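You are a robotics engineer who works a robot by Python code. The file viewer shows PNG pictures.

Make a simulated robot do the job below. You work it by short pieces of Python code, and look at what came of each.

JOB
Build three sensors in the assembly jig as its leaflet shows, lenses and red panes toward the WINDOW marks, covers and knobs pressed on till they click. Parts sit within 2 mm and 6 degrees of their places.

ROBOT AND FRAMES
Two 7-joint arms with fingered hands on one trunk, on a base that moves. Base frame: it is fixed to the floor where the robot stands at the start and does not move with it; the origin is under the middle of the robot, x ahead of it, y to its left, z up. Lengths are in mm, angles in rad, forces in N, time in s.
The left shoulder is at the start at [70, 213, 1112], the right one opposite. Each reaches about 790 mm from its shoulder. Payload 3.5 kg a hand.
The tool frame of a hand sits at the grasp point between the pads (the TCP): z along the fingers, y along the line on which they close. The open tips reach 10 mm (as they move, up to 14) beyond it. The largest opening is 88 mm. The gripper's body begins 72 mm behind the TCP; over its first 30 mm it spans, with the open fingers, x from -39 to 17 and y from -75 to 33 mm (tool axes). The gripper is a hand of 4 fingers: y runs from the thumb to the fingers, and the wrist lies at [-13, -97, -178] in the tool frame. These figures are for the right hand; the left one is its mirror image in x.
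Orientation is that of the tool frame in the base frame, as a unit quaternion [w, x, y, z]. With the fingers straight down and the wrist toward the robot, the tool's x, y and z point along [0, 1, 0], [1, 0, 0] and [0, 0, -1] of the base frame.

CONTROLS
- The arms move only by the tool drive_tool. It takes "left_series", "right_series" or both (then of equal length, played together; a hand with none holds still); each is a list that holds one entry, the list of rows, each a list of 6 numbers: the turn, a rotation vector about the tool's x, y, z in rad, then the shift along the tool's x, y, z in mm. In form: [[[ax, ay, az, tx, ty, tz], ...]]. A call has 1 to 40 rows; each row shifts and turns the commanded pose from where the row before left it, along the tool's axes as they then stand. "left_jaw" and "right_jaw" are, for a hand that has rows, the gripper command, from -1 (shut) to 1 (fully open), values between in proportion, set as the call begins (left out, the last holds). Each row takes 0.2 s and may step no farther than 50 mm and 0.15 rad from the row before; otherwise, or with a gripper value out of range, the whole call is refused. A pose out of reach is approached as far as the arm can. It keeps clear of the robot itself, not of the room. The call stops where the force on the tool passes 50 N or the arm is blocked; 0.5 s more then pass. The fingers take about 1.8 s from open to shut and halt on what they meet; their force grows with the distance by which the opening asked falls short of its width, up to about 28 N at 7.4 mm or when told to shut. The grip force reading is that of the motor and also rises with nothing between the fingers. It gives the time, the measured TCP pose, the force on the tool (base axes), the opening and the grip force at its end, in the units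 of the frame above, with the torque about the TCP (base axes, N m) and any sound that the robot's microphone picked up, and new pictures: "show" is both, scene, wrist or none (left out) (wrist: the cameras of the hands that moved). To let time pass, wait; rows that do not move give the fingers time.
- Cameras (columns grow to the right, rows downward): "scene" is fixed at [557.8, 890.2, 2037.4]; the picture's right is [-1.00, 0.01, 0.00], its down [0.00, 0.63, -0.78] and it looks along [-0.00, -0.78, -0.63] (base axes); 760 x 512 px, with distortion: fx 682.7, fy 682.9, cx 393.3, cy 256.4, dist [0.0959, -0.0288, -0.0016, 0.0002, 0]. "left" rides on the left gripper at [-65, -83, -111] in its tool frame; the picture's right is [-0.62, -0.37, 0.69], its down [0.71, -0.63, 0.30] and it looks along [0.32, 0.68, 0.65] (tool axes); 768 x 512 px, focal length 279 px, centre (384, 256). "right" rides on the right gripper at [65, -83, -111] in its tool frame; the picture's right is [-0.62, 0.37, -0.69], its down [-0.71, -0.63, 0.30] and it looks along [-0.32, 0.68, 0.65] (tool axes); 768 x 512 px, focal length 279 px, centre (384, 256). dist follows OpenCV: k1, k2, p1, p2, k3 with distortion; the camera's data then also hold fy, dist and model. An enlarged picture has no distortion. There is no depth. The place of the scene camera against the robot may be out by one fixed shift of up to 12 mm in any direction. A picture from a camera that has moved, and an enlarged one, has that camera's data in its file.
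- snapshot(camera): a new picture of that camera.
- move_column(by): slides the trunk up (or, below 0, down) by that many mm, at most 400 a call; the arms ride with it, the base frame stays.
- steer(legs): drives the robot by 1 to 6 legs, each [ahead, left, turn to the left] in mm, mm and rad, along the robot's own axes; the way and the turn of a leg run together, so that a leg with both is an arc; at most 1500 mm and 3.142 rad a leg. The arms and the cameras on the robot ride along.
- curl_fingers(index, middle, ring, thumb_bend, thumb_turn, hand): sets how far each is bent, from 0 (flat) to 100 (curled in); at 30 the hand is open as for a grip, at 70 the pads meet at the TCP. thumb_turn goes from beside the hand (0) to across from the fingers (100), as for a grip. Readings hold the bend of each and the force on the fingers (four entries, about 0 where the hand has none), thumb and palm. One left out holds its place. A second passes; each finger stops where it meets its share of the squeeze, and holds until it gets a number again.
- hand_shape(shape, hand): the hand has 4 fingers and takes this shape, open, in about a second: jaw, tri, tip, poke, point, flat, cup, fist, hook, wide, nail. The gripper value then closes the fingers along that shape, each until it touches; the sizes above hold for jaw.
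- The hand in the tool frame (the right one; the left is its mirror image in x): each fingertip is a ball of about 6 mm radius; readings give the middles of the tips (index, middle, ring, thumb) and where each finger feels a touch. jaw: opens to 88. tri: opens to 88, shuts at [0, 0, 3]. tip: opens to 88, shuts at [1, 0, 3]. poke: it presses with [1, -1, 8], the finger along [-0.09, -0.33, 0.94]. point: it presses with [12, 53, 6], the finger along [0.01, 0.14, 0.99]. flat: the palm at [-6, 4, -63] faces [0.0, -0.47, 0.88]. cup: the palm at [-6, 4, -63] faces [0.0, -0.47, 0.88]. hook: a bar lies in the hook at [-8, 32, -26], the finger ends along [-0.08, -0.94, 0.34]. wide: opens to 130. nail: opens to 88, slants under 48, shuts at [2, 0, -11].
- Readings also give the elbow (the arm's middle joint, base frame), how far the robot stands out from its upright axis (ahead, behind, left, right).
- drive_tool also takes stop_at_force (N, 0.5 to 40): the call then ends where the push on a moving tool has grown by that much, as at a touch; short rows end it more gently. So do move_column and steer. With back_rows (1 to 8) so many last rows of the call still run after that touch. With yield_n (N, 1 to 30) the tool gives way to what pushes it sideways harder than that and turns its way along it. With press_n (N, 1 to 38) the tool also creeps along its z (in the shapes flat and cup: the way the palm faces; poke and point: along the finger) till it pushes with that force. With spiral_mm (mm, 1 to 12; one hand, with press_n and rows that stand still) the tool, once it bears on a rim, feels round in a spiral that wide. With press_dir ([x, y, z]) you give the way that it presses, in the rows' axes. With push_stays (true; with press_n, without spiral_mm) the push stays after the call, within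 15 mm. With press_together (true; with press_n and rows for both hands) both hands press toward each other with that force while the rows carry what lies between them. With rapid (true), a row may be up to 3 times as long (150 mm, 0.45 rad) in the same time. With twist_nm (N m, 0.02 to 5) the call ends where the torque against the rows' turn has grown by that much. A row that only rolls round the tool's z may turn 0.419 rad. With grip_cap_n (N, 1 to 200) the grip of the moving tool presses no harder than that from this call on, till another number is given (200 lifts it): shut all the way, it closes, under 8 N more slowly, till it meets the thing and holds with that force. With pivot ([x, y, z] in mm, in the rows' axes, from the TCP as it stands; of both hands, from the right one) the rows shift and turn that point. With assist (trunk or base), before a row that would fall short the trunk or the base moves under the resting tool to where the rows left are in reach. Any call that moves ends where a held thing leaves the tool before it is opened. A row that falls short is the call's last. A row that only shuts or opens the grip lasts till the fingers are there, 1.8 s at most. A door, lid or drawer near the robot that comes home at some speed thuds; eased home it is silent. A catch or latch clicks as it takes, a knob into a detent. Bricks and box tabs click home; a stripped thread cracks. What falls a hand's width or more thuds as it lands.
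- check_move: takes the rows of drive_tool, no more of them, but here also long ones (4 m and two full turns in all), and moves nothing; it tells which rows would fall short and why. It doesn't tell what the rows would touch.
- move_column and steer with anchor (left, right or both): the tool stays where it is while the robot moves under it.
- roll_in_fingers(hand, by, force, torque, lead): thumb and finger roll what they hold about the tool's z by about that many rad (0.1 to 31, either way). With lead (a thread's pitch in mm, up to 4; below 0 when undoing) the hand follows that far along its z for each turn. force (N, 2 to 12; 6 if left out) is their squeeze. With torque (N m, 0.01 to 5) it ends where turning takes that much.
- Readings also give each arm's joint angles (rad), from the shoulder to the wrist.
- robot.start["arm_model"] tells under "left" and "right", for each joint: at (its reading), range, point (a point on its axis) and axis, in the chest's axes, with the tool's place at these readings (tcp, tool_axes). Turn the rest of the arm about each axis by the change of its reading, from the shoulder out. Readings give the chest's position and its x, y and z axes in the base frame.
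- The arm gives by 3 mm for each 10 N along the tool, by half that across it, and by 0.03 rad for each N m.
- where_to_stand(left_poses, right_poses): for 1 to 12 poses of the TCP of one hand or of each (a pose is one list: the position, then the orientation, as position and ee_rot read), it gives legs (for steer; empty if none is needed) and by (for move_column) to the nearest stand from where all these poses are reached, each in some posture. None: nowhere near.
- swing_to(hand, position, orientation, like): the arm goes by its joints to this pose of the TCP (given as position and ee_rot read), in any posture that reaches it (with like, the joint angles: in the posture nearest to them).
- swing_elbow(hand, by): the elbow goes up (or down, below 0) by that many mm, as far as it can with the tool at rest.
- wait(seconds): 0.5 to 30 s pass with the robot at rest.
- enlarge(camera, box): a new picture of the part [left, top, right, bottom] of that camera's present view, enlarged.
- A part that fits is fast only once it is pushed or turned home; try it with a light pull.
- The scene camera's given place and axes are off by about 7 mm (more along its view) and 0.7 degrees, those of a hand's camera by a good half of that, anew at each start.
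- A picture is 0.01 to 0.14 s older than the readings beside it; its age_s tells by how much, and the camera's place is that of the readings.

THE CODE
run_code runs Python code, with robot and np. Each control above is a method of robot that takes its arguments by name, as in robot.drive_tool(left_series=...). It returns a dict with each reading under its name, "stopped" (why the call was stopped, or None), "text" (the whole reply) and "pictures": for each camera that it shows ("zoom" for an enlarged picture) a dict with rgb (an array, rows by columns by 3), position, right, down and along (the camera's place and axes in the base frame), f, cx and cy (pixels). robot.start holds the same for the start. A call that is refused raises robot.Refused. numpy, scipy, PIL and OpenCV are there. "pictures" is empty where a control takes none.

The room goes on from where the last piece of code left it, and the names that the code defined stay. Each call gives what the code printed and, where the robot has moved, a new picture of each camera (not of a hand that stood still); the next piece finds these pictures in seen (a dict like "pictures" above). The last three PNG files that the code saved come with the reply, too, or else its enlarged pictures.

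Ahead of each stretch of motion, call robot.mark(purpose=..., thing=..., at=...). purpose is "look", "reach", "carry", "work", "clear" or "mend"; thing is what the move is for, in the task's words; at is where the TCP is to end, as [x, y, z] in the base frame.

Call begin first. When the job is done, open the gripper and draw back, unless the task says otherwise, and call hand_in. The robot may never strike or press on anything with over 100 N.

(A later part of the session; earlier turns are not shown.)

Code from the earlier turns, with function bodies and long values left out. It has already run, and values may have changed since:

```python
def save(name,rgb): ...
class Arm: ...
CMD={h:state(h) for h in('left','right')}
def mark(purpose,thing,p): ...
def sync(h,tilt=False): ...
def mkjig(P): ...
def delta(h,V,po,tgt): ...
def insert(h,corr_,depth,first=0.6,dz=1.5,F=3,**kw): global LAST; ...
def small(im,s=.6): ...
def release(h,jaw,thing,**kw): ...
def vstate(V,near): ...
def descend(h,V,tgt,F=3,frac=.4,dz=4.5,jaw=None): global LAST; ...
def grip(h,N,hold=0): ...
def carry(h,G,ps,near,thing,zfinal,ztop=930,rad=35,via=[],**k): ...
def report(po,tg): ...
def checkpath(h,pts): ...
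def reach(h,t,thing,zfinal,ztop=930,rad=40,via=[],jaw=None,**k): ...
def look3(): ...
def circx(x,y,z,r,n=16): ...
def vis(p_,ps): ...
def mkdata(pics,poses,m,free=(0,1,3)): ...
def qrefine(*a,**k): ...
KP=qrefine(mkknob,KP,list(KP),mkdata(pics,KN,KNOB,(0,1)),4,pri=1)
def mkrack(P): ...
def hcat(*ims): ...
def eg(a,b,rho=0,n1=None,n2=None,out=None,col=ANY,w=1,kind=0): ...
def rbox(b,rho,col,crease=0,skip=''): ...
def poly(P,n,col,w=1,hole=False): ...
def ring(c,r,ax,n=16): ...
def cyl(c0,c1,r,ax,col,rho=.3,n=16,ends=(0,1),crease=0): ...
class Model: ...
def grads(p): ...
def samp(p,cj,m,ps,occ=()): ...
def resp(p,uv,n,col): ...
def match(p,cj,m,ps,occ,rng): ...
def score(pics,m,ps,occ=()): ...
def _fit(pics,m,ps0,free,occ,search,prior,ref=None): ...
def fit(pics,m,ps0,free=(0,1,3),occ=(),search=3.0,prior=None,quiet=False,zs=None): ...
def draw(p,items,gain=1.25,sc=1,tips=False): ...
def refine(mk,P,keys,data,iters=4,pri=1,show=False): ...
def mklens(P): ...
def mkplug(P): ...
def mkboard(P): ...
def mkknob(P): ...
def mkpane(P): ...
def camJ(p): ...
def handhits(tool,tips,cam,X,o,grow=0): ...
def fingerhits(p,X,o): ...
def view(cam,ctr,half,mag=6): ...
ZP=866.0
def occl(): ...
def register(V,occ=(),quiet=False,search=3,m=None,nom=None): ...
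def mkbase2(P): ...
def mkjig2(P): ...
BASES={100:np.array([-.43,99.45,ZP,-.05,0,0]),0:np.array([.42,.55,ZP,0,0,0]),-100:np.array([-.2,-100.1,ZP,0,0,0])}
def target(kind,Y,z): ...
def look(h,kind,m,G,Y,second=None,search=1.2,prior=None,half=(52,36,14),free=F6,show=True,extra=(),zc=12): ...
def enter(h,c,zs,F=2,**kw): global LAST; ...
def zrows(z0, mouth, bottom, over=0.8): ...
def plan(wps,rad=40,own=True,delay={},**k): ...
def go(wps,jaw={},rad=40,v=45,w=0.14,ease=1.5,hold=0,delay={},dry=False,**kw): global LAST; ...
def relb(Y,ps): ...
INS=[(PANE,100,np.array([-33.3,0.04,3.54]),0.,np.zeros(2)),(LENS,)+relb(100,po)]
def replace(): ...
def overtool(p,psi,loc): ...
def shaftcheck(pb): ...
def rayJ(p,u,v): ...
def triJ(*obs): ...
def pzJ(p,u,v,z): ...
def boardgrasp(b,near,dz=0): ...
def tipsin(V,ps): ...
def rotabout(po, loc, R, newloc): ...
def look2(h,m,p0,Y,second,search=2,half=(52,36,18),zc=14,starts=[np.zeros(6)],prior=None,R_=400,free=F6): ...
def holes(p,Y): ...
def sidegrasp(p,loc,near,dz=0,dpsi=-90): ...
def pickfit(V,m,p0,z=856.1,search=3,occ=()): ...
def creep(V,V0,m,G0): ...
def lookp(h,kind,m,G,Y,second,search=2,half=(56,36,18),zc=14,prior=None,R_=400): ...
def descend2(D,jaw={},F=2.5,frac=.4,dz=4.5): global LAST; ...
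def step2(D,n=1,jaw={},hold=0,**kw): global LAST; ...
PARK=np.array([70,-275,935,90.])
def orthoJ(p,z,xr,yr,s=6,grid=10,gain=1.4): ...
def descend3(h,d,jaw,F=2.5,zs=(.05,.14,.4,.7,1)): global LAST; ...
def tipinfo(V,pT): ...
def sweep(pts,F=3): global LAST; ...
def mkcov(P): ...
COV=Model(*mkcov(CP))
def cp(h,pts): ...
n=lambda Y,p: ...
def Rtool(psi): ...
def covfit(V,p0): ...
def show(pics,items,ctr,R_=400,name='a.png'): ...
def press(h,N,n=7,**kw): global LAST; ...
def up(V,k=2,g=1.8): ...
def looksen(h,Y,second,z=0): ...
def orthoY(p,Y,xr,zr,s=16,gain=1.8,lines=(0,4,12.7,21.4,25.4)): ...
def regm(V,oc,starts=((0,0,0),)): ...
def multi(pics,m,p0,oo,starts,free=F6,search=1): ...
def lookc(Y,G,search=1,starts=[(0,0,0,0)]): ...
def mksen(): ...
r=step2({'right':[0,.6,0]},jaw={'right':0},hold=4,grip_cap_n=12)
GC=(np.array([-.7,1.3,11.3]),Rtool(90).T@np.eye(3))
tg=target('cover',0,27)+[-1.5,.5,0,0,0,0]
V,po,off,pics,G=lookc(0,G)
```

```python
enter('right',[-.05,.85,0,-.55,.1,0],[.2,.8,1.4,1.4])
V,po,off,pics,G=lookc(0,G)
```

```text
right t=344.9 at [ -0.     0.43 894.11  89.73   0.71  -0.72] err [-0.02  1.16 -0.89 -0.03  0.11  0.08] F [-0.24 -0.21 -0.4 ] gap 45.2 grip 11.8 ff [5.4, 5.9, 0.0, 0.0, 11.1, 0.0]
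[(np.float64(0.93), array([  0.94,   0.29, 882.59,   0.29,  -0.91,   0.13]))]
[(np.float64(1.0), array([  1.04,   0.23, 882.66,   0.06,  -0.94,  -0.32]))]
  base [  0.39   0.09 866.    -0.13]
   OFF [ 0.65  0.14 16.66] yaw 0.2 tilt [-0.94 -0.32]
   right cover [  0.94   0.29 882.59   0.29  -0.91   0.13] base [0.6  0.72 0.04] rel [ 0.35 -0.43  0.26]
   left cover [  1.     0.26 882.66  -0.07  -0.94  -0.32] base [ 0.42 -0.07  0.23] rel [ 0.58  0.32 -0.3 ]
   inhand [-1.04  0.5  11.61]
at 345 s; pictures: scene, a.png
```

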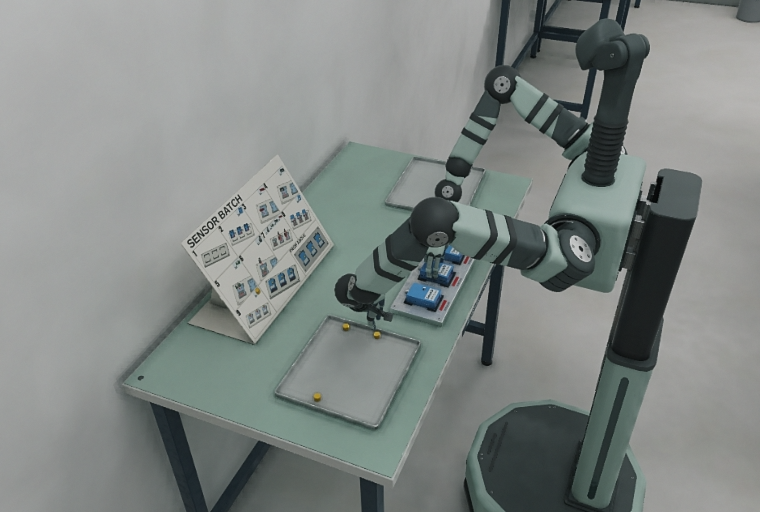

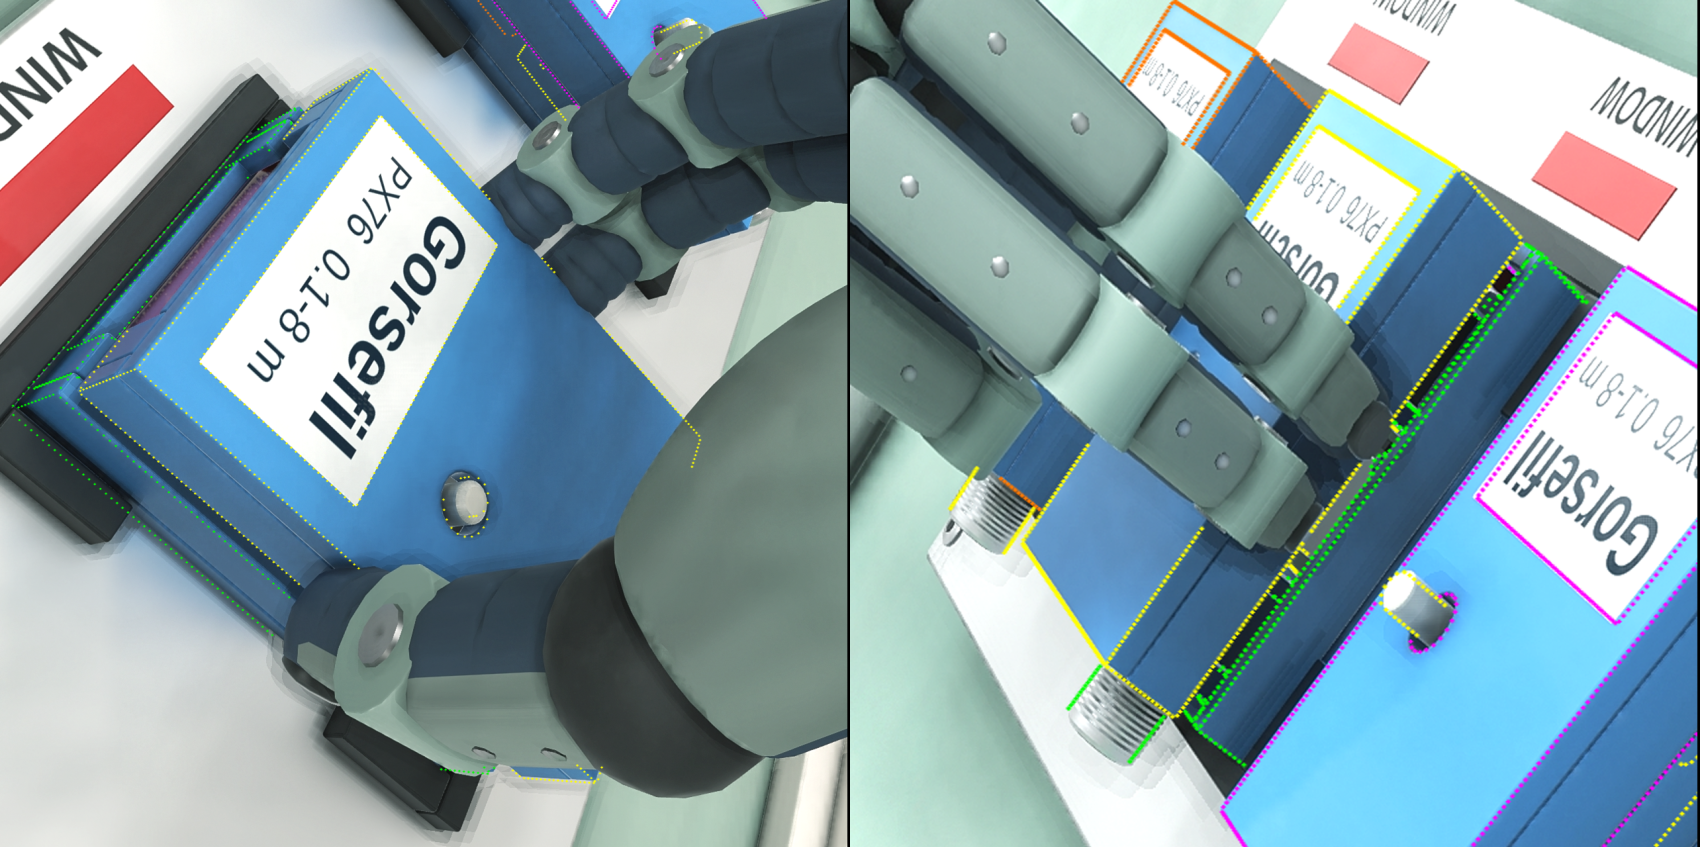

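```python
d=delta('right',V,po,target('cover',0,po[2]-ZP)); print(d)
mark('work','cover',np.r_[po[:2],ZP+24])
r=enter('right',d*[.8,.5,0,.6,.75,.5],[0,.5,1.1,1.7,2.3,3,3.7,4.4,5],F=3)
V,po,off,pics,G=lookc(0,G)
```

```text
[-0.59 -0.32  0.   -0.2  -0.94  0.32]
right t=347.2 at [ -1.61   1.87 890.7   89.26  -0.37  -0.75] err [-1.16  2.76  0.7  -0.38 -0.26 -0.11] F [ 0.24 -0.33  1.3 ] gap 45.2 grip 11.4 ff [5.2, 5.3, 0.1, 0.0, 11.3, 0.0]
STOPPED stopped in row 9 (right hand): the force on t
[(np.float64(0.92), array([  0.6 ,   0.82, 880.1 ,  -0.54,  -0.06,   0.61]))]
[(np.float64(0.96), array([  0.66,   0.71, 880.25,  -0.8 ,  -0.12,   0.09]))]
  base [  0.34   0.53 866.    -0.05]
   OFF [ 0.32  0.19 14.25] yaw -0.75 tilt [-0.12  0.09]
   right cover [  0.6    0.82 880.1   -0.54  -0.06   0.61] base [ 0.38  0.61 -0.07] rel [ 0.22  0.21 -0.47]
   left cover [  0.56   0.79 880.25  -1.01  -0.12   0.09] base [ 0.37  0.17 -0.06] rel [ 0.19  0.63 -0.95]
   inhand [-0.76  0.15 11.26]
at 347 s; pictures: scene, a.png
```

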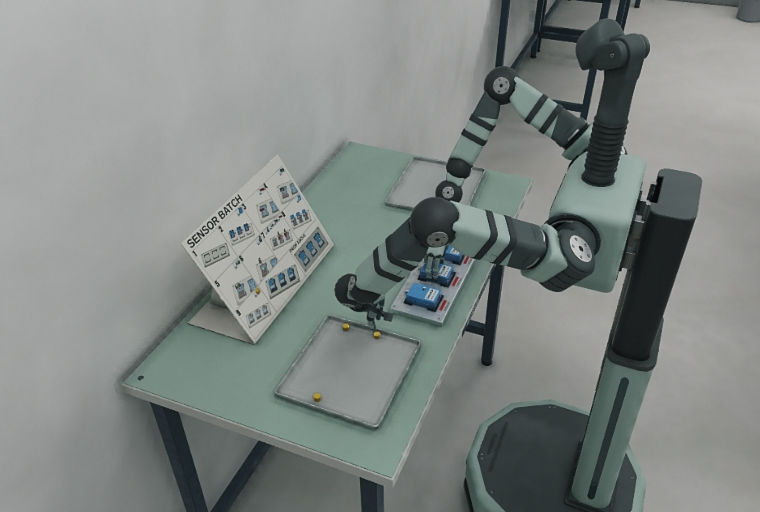

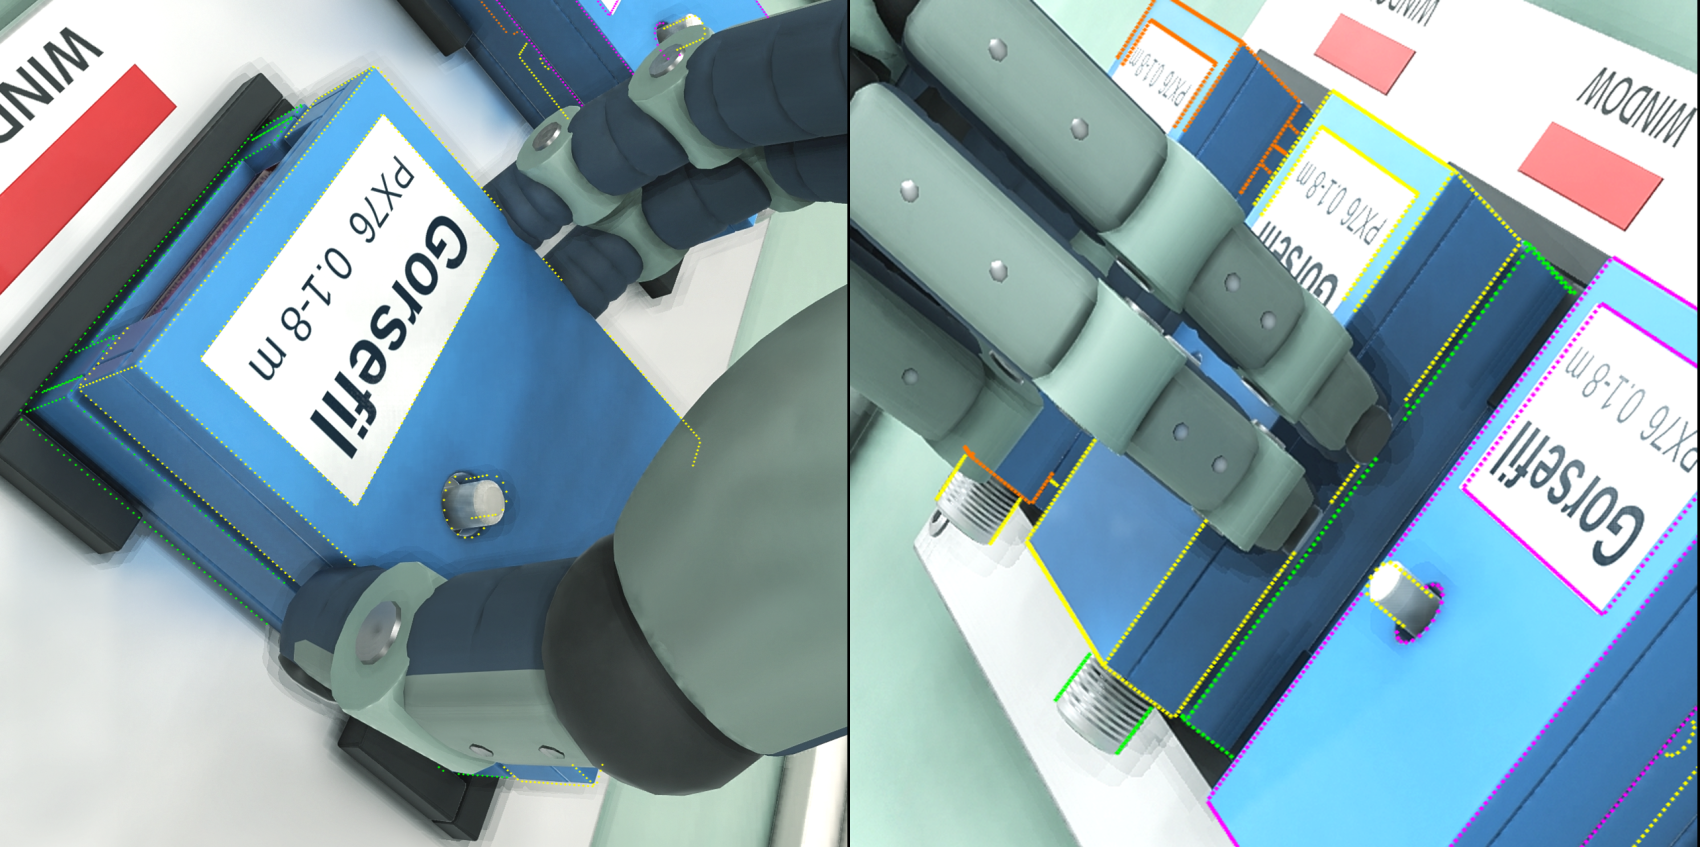

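```python
r=press('right',16,grip_cap_n=24)
V,ps,pics=looksen('right',0,'left',0)
if 'snap' in r['text'] and abs(ps[2]-ZP)<.6:
    mark('work','cover',np.r_[ps[:2],ZP+26])
    r=enter('right',[0,0,0],[-3,-6,-8.5,-10,-11,-11],F=30)
    V,ps,pics=looksen('right',0,'left',2)
save('b.png',np.vstack([orthoY(pics[1],ps[1]+26,(-45,45),(-3,33),s=12),orthoY(pics[0],ps[1]-26,(-45,45),(-3,33),s=12)]))
```

```text
right t=348.8 at [ -0.82   1.96 887.74  89.27  -0.7   -1.05] err [-0.36  2.84 -2.26 -0.37 -0.59 -0.41] F [ 0.72 -1.76 15.4 ] gap 40.4 grip 24.3 ff [11.3, 11.9, 0.1, 0.1, 25.1, 0.1]
heard: snap
  mean [-0.51, -2.13, 12.26] [[6.6, 27.2, 2.2], [-6.8, 27.5, 3.1], [-21.0, -2.9, -55.1], [0.6, -30.1, 2.5]] [[7.2, 24.6, 3.1], [-6.8, 24.7, 2.8], None, [0.2, -26.9, 1.7]]
fit [  0.12   0.68 865.8   -0.3    0.02   0.85] score [0.93 0.93 0.93]
right t=350.2 at [ -2.1    0.39 892.84  89.29  -0.41  -0.74] err [-1.64  1.28 -8.16 -0.35 -0.3  -0.1 ] F [ 1.39  0.03 -0.5 ] gap 39.7 grip 23.6 ff [11.4, 12.4, 0.0, 0.1, 23.1, 0.0]
fit [ -0.38  -0.56 868.85  -0.44  -0.08  -0.9 ] score [0.94 0.94 0.96]
at 350 s; pictures: scene, right, a.png, b.png
```

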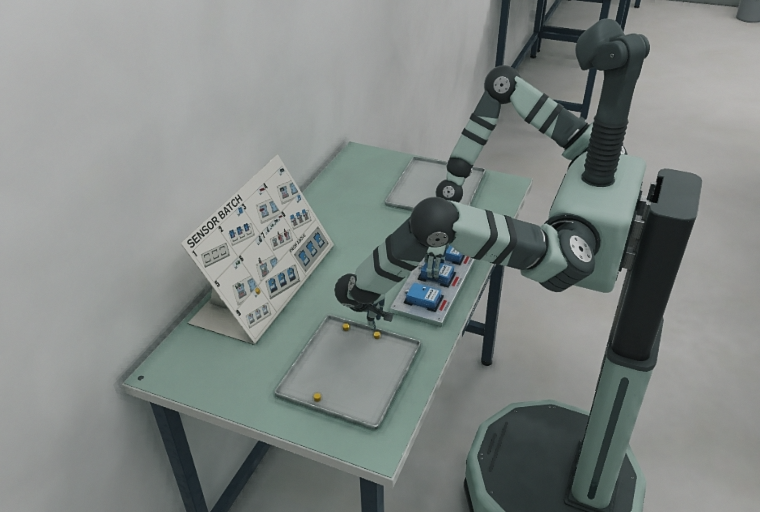

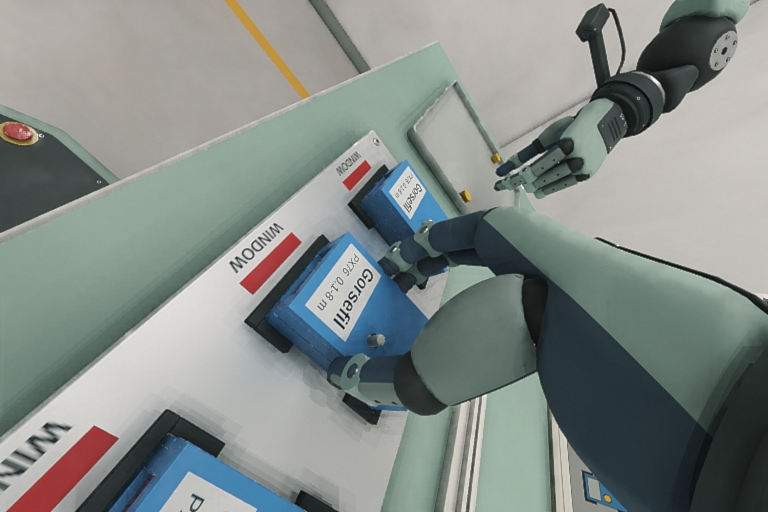

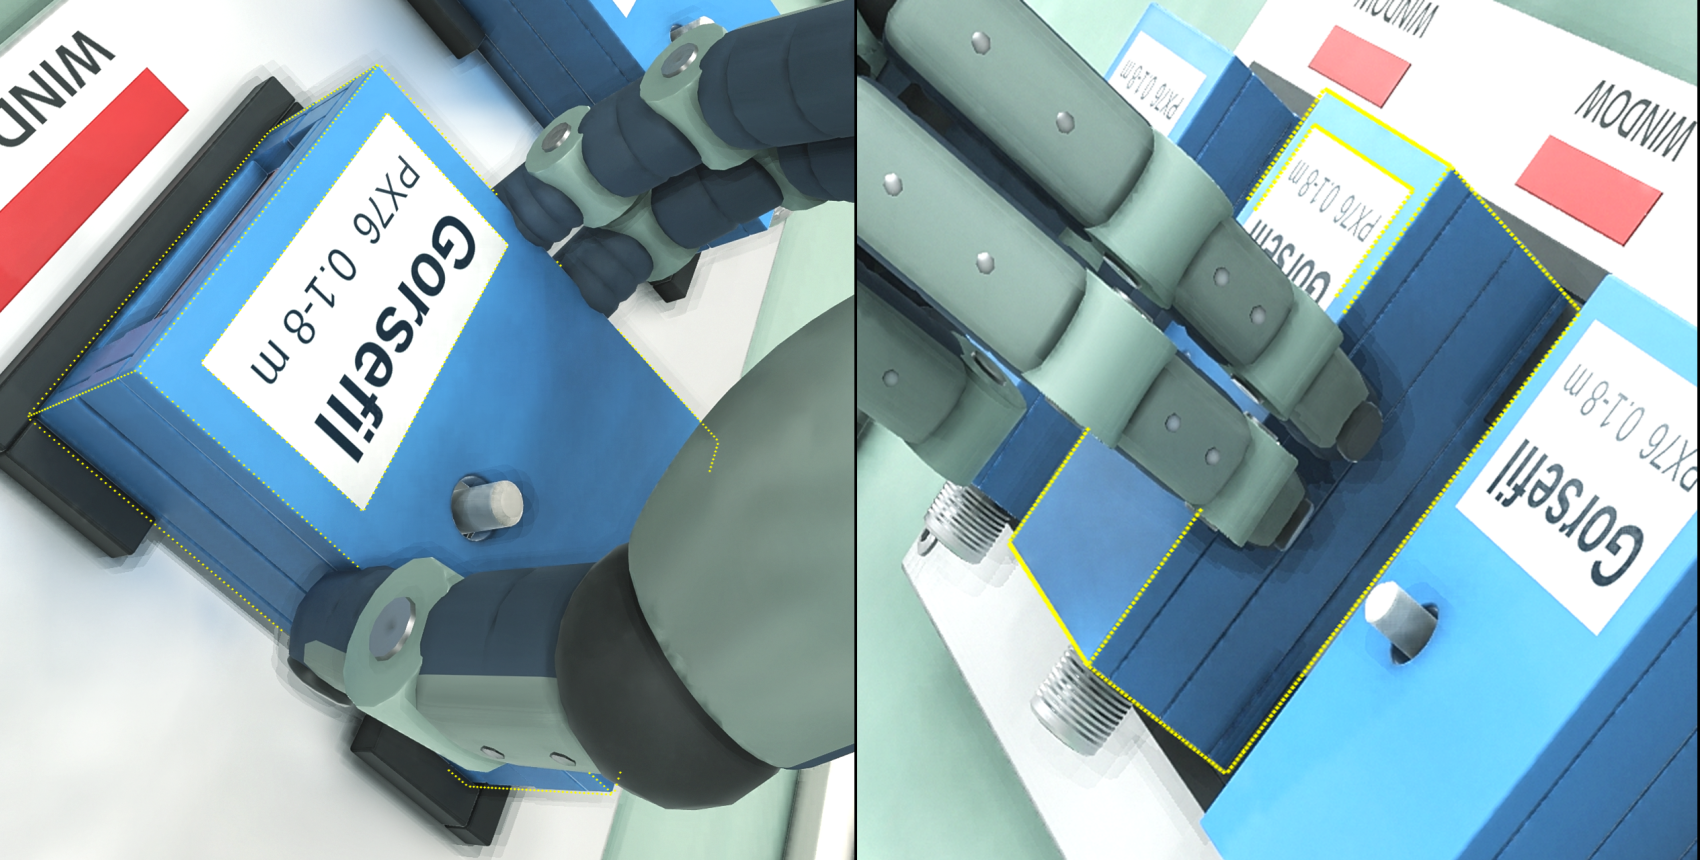

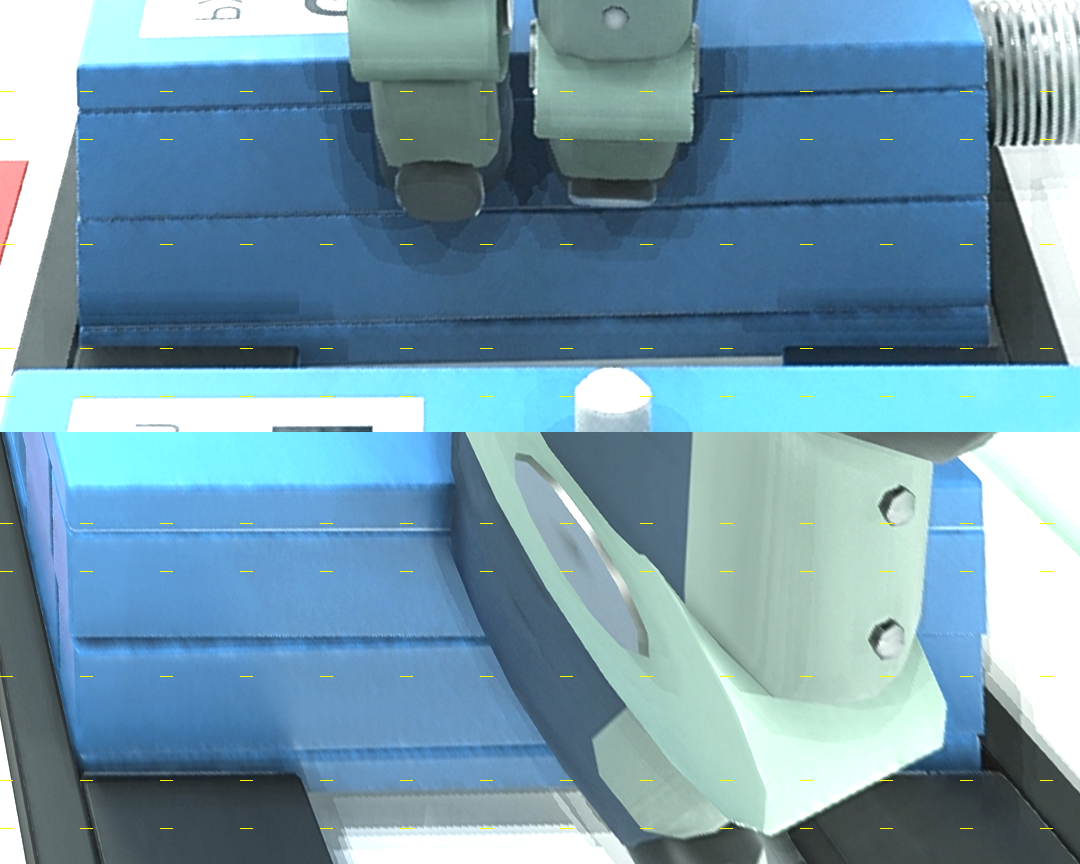

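```python
r=enter('right',[0,0,0],[1,2,3,3.8,4.4],F=4)
release('right',61,'cover',hold=2,grip_cap_n=12)
V,ps,pics=looksen('right',0,'left',0)
BASES[0]=np.r_[ps[:2],ZP,ps[3],0,0]; INS.append((COV,0,np.array([0,0,12.9]),0,np.zeros(2))); replace()
KNOB=Model(*mkknob(KP))
Vk=view('left',[60,257,861],(18,18,10),6); Vs=view('scene',[100,370,861],(70,130,10),6)
pk,qk=pickfit(Vk,KNOB,[63,255,855.3,0,0,0],z=855.3,search=6); print(qk,vstate(Vk,-88))
save('b.png',hcat(draw(Vk,[(KNOB,pk)],1.4,sc=2),Vs['rgb']))
```

```text
right t=352.0 at [ -0.9    0.89 889.8   89.24  -0.39  -0.72] err [-0.44  1.78 -6.8  -0.4  -0.29 -0.08] F [ 0.59 -1.7   0.2 ] gap 39.7 grip 23.8 ff [11.2, 11.6, 0.0, 0.0, 23.8, 0.1]
STOPPED stopped in row 5 (right hand): the force on t
right t=353.6 at [ -1.17   0.59 889.44  89.23  -0.41  -0.73] err [-0.71  1.47 -7.16 -0.4  -0.31 -0.09] F [ 0.24  0.21 -0.6 ] gap 63.6 grip 0.1 ff [0.0, 0.0, 0.1, 0.0, 0.0, 0.0]
fit [ -0.39   0.26 866.3   -0.53  -0.26   0.5 ] score [0.96 0.92 0.92]
fit [ 63.43 254.32 855.3  -59.99   0.     0.  ] score [0.78]
[ 63.8  255.34 855.29 -59.99   0.     0.  ] [ 64.12 258.74 910.41 -88.15  -0.51  -0.12]
at 354 s; pictures: scene, right, a.png, b.png
```

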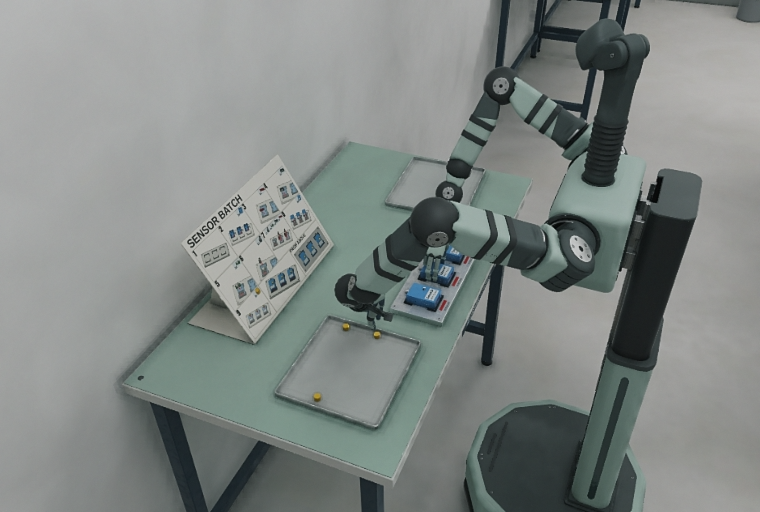

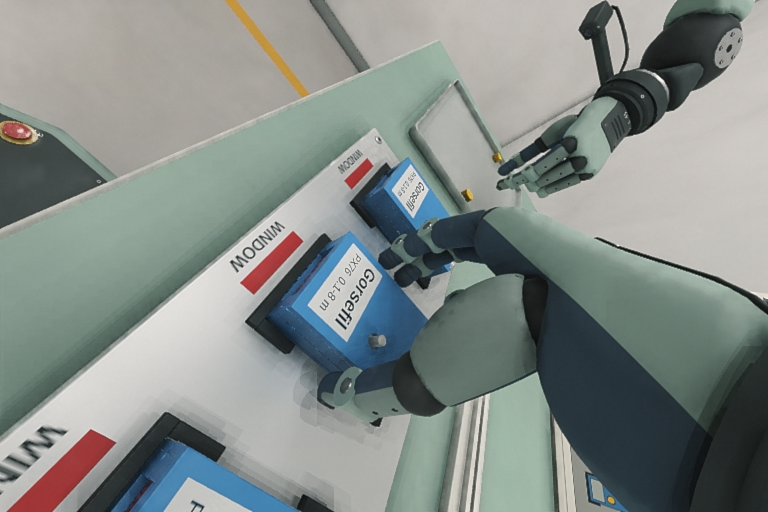

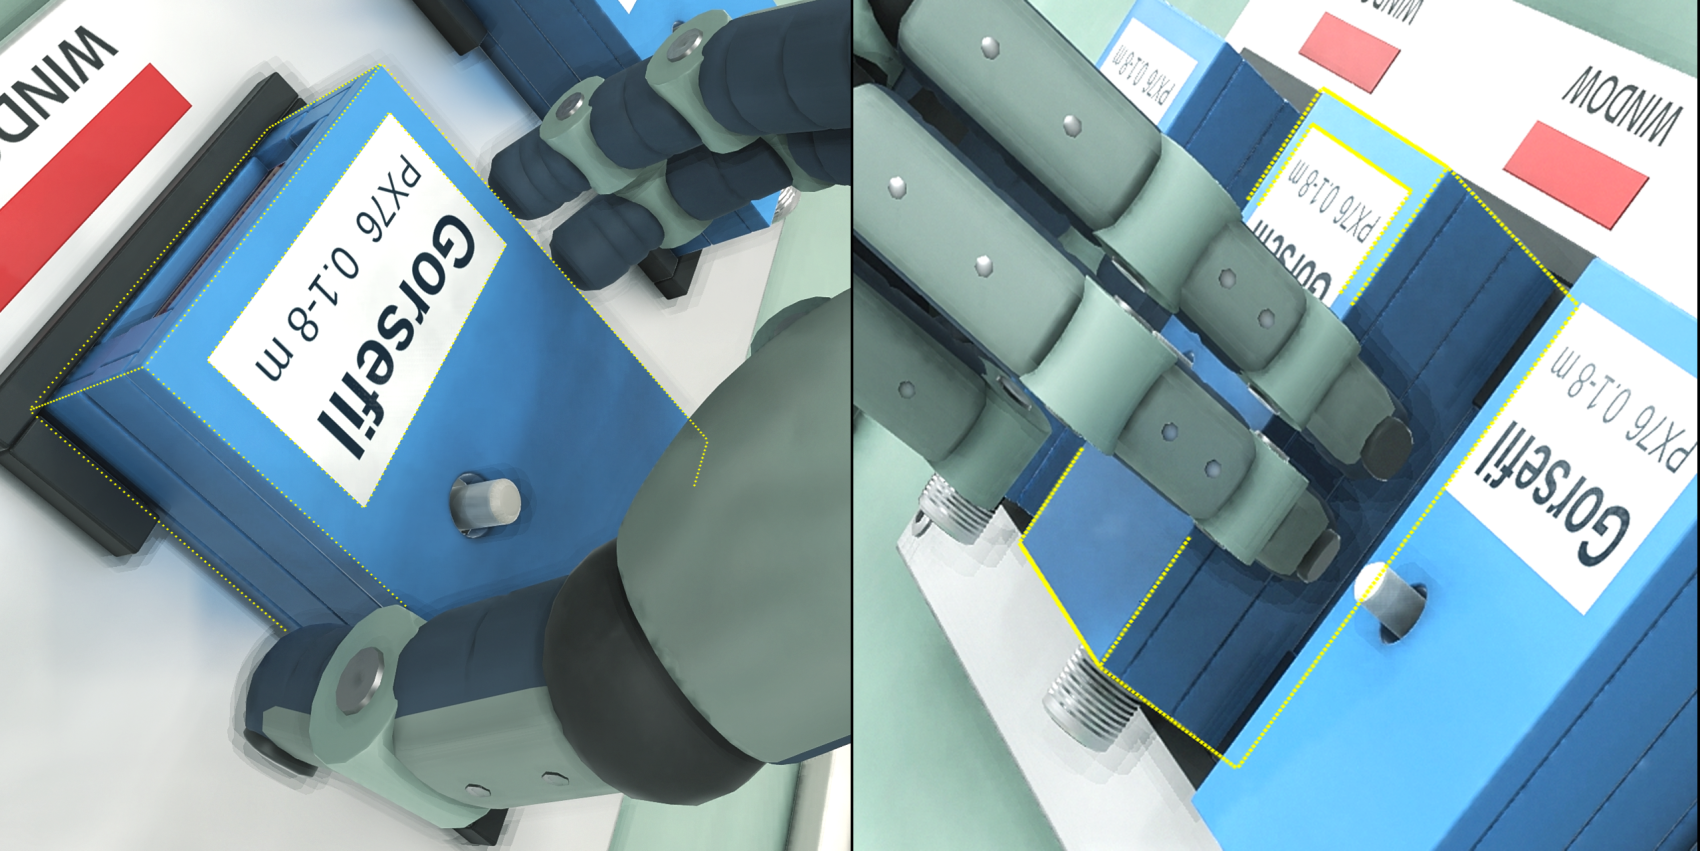

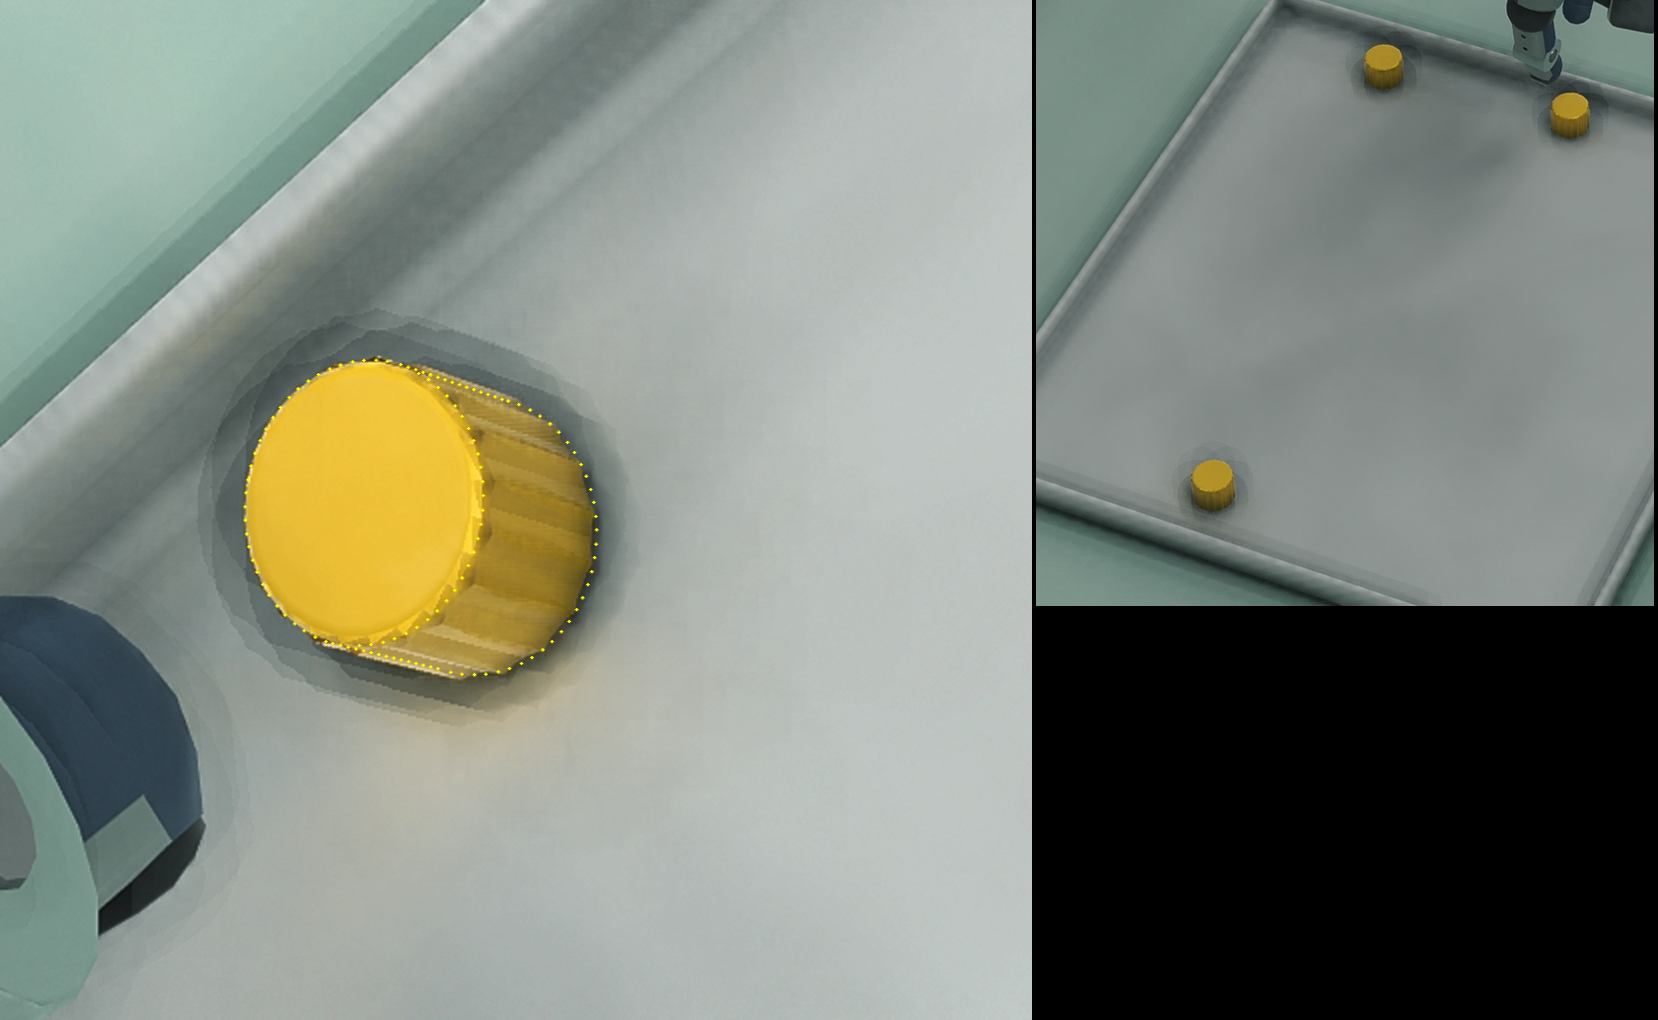

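```python
gk=np.array([63.6,255,866.5,12,0,0.]); mark('reach','knob',gk)
LAST=robot.hand_shape(shape='tri',hand='left')
sync('left',True); sync('right',True); cr=CMD['right'].copy(); cl=CMD['left'].copy()
wp={'right':[(cr[0],cr[1],938,*cr[3:]),(60,-240,938,90,0,0),PARK],'left':[(gk[0],gk[1],905,0,0,0),gk+[0,0,19,0,0,0]]}
go(wp,jaw={'left':25},rad={'left':12,'right':25},hold=1)
Vk=view('left',[63,255,864],(26,22,16),6); pk,qk=pickfit(Vk,KNOB,[63.5,255,855.3,0,0,0],z=855.3,search=4); pk[3]=qk[3]=12; print(qk,vstate(Vk,12)); print(tipsin(Vk,qk))
save('b.png',draw(Vk,[(KNOB,pk)],1.4,tips=True))
```

```text
right t=358.4 at [  71.08 -271.02  934.49   90.29    0.11    0.13] err [ 1.08  3.98 -0.51  0.29  0.11  0.13] F [ 0.08 -0.18  0.7 ] gap 63.4 grip 0.1 ff [0.1, 0.0, 0.0, 0.1, 0.1, 0.0]
left t=358.4 at [ 62.61 252.95 886.74  11.69   0.12  -0.08] err [-0.99 -2.05  1.24 -0.31  0.12 -0.08] F [-0.18 -0.08  0.3 ] gap 25.1 grip 0.0 ff [0.1, 0.1, 0.0, 0.0, 0.0, 0.0]
fit [ 63.48 253.77 855.3    0.14   0.     0.  ] score [0.76]
[ 62.42 253.96 855.3   12.     0.     0.  ] [ 62.61 252.95 886.74  11.69   0.12  -0.08]
[[ 18.43  -8.14  28.02]
 [ 18.91   6.46  28.49]
 [ -5.92  19.86  77.33]
 [-19.33  -0.83  28.38]]
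at 358 s; pictures: scene, right, left, b.png
```

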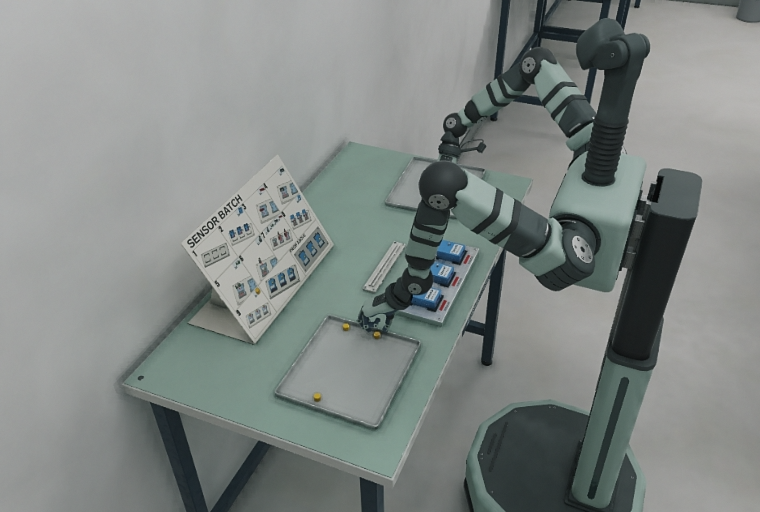

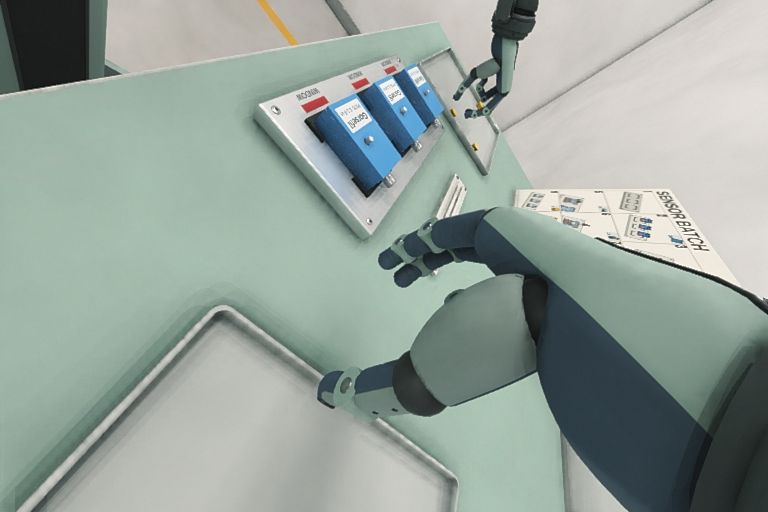

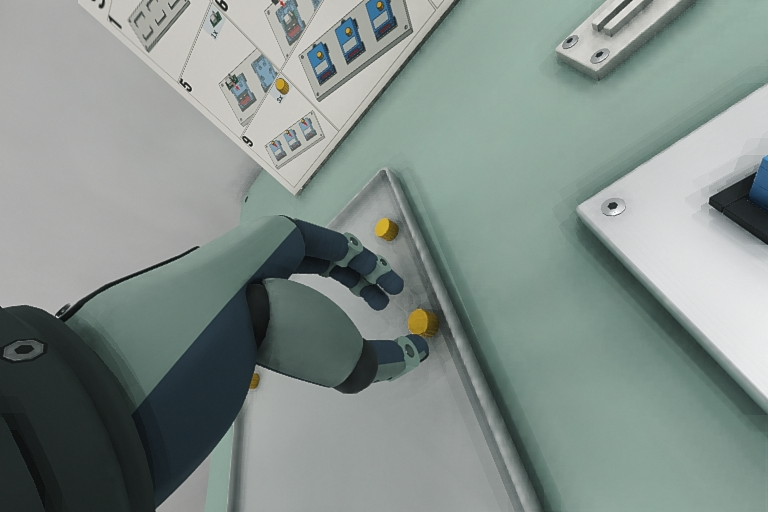

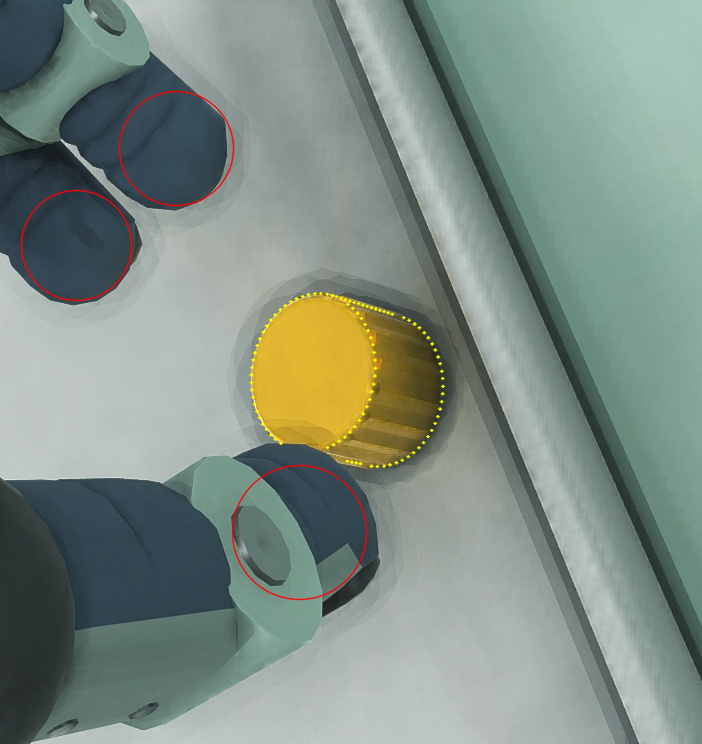

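```python
Vw=view('left',[63,250,862],(34,22,8),6)
a=hcat(orthoJ(Vw,855.3,(35,95),(230,275),s=10,grid=5,gain=1.3),orthoJ(Vw,865.5,(35,95),(230,275),s=10,grid=5,gain=1.3)); save('a.png',a)
z=robot.enlarge(camera='left',box=[235,65,365,195])['pictures']['zoom']; save('b.png',np.clip(z['rgb']*1.3,0,255).astype(np.uint8))
z=robot.enlarge(camera='left',box=[290,0,440,100])['pictures']['zoom']; save('c.png',np.clip(z['rgb']*1.3,0,255).astype(np.uint8))
```

```text
at 358 s; pictures: a.png, b.png, c.png
```

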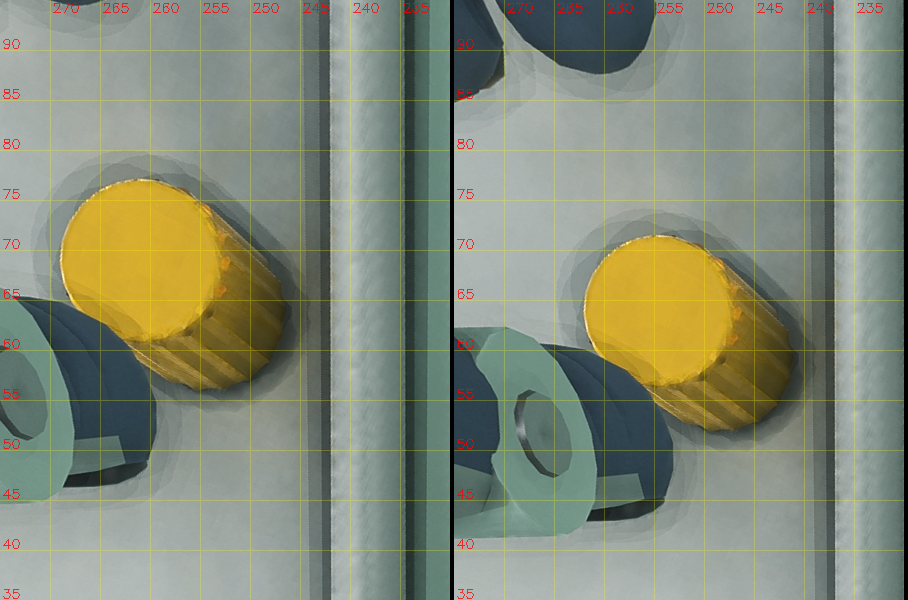

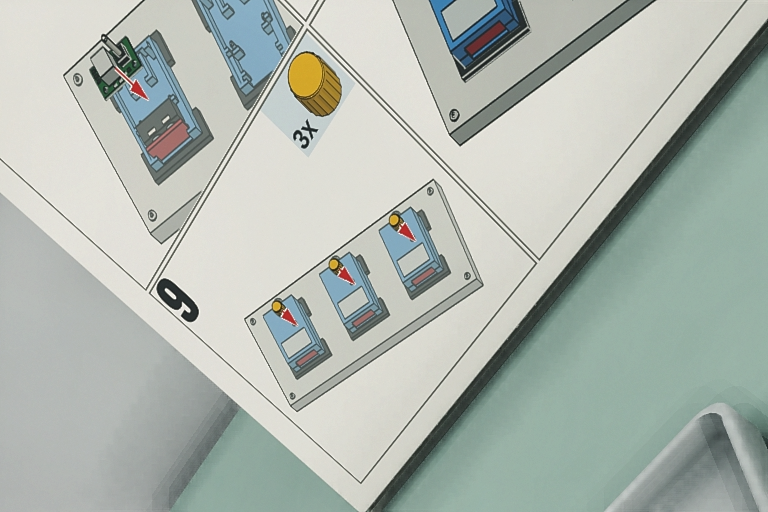

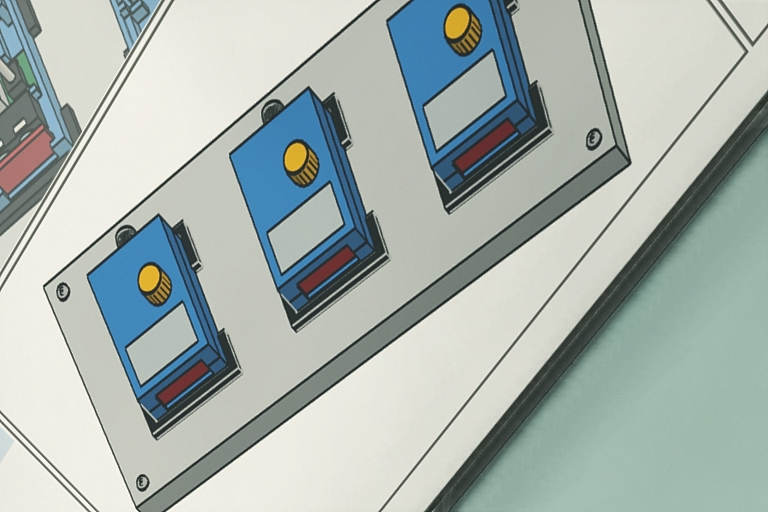

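```python
descend3('left',np.array([-.8,.2,-19.6,0,0,0]),22,zs=(.12,.35,.6,.82,1))
Vk=view('left',[63,255,864],(26,22,16),6); pk,qk=pickfit(Vk,KNOB,pk,z=855.3,search=3); pk[3]=qk[3]=12; print(qk,vstate(Vk,12)); print(tipsin(Vk,qk))
Vr=view('right',[63,255,864],(30,22,20),6)
save('b.png',hcat(draw(Vk,[(KNOB,pk)],1.4,tips=True),up(Vr,4,1.3)))
```

```text
left t=360.0 at [ 60.17 253.   865.7   11.69   0.15   0.01] err [-2.63 -2.2  -0.2  -0.31  0.15  0.01] F [-0.54 -0.01 -0.5 ] gap 22.9 grip 0.1 ff [0.0, 0.0, 0.0, 0.1, 0.0, 0.0]
None
fit [ 60.75 253.89 855.3   83.08   0.     0.  ] score [0.67]
[ 59.69 254.08 855.3   12.     0.     0.  ] [ 60.17 253.   865.7   11.69   0.15   0.01]
[[ 16.6   -8.04   6.15]
 [ 17.78   5.96   7.35]
 [ -5.52  19.37  58.11]
 [-17.76  -0.85   7.44]]
at 360 s; pictures: scene, left, b.png
```

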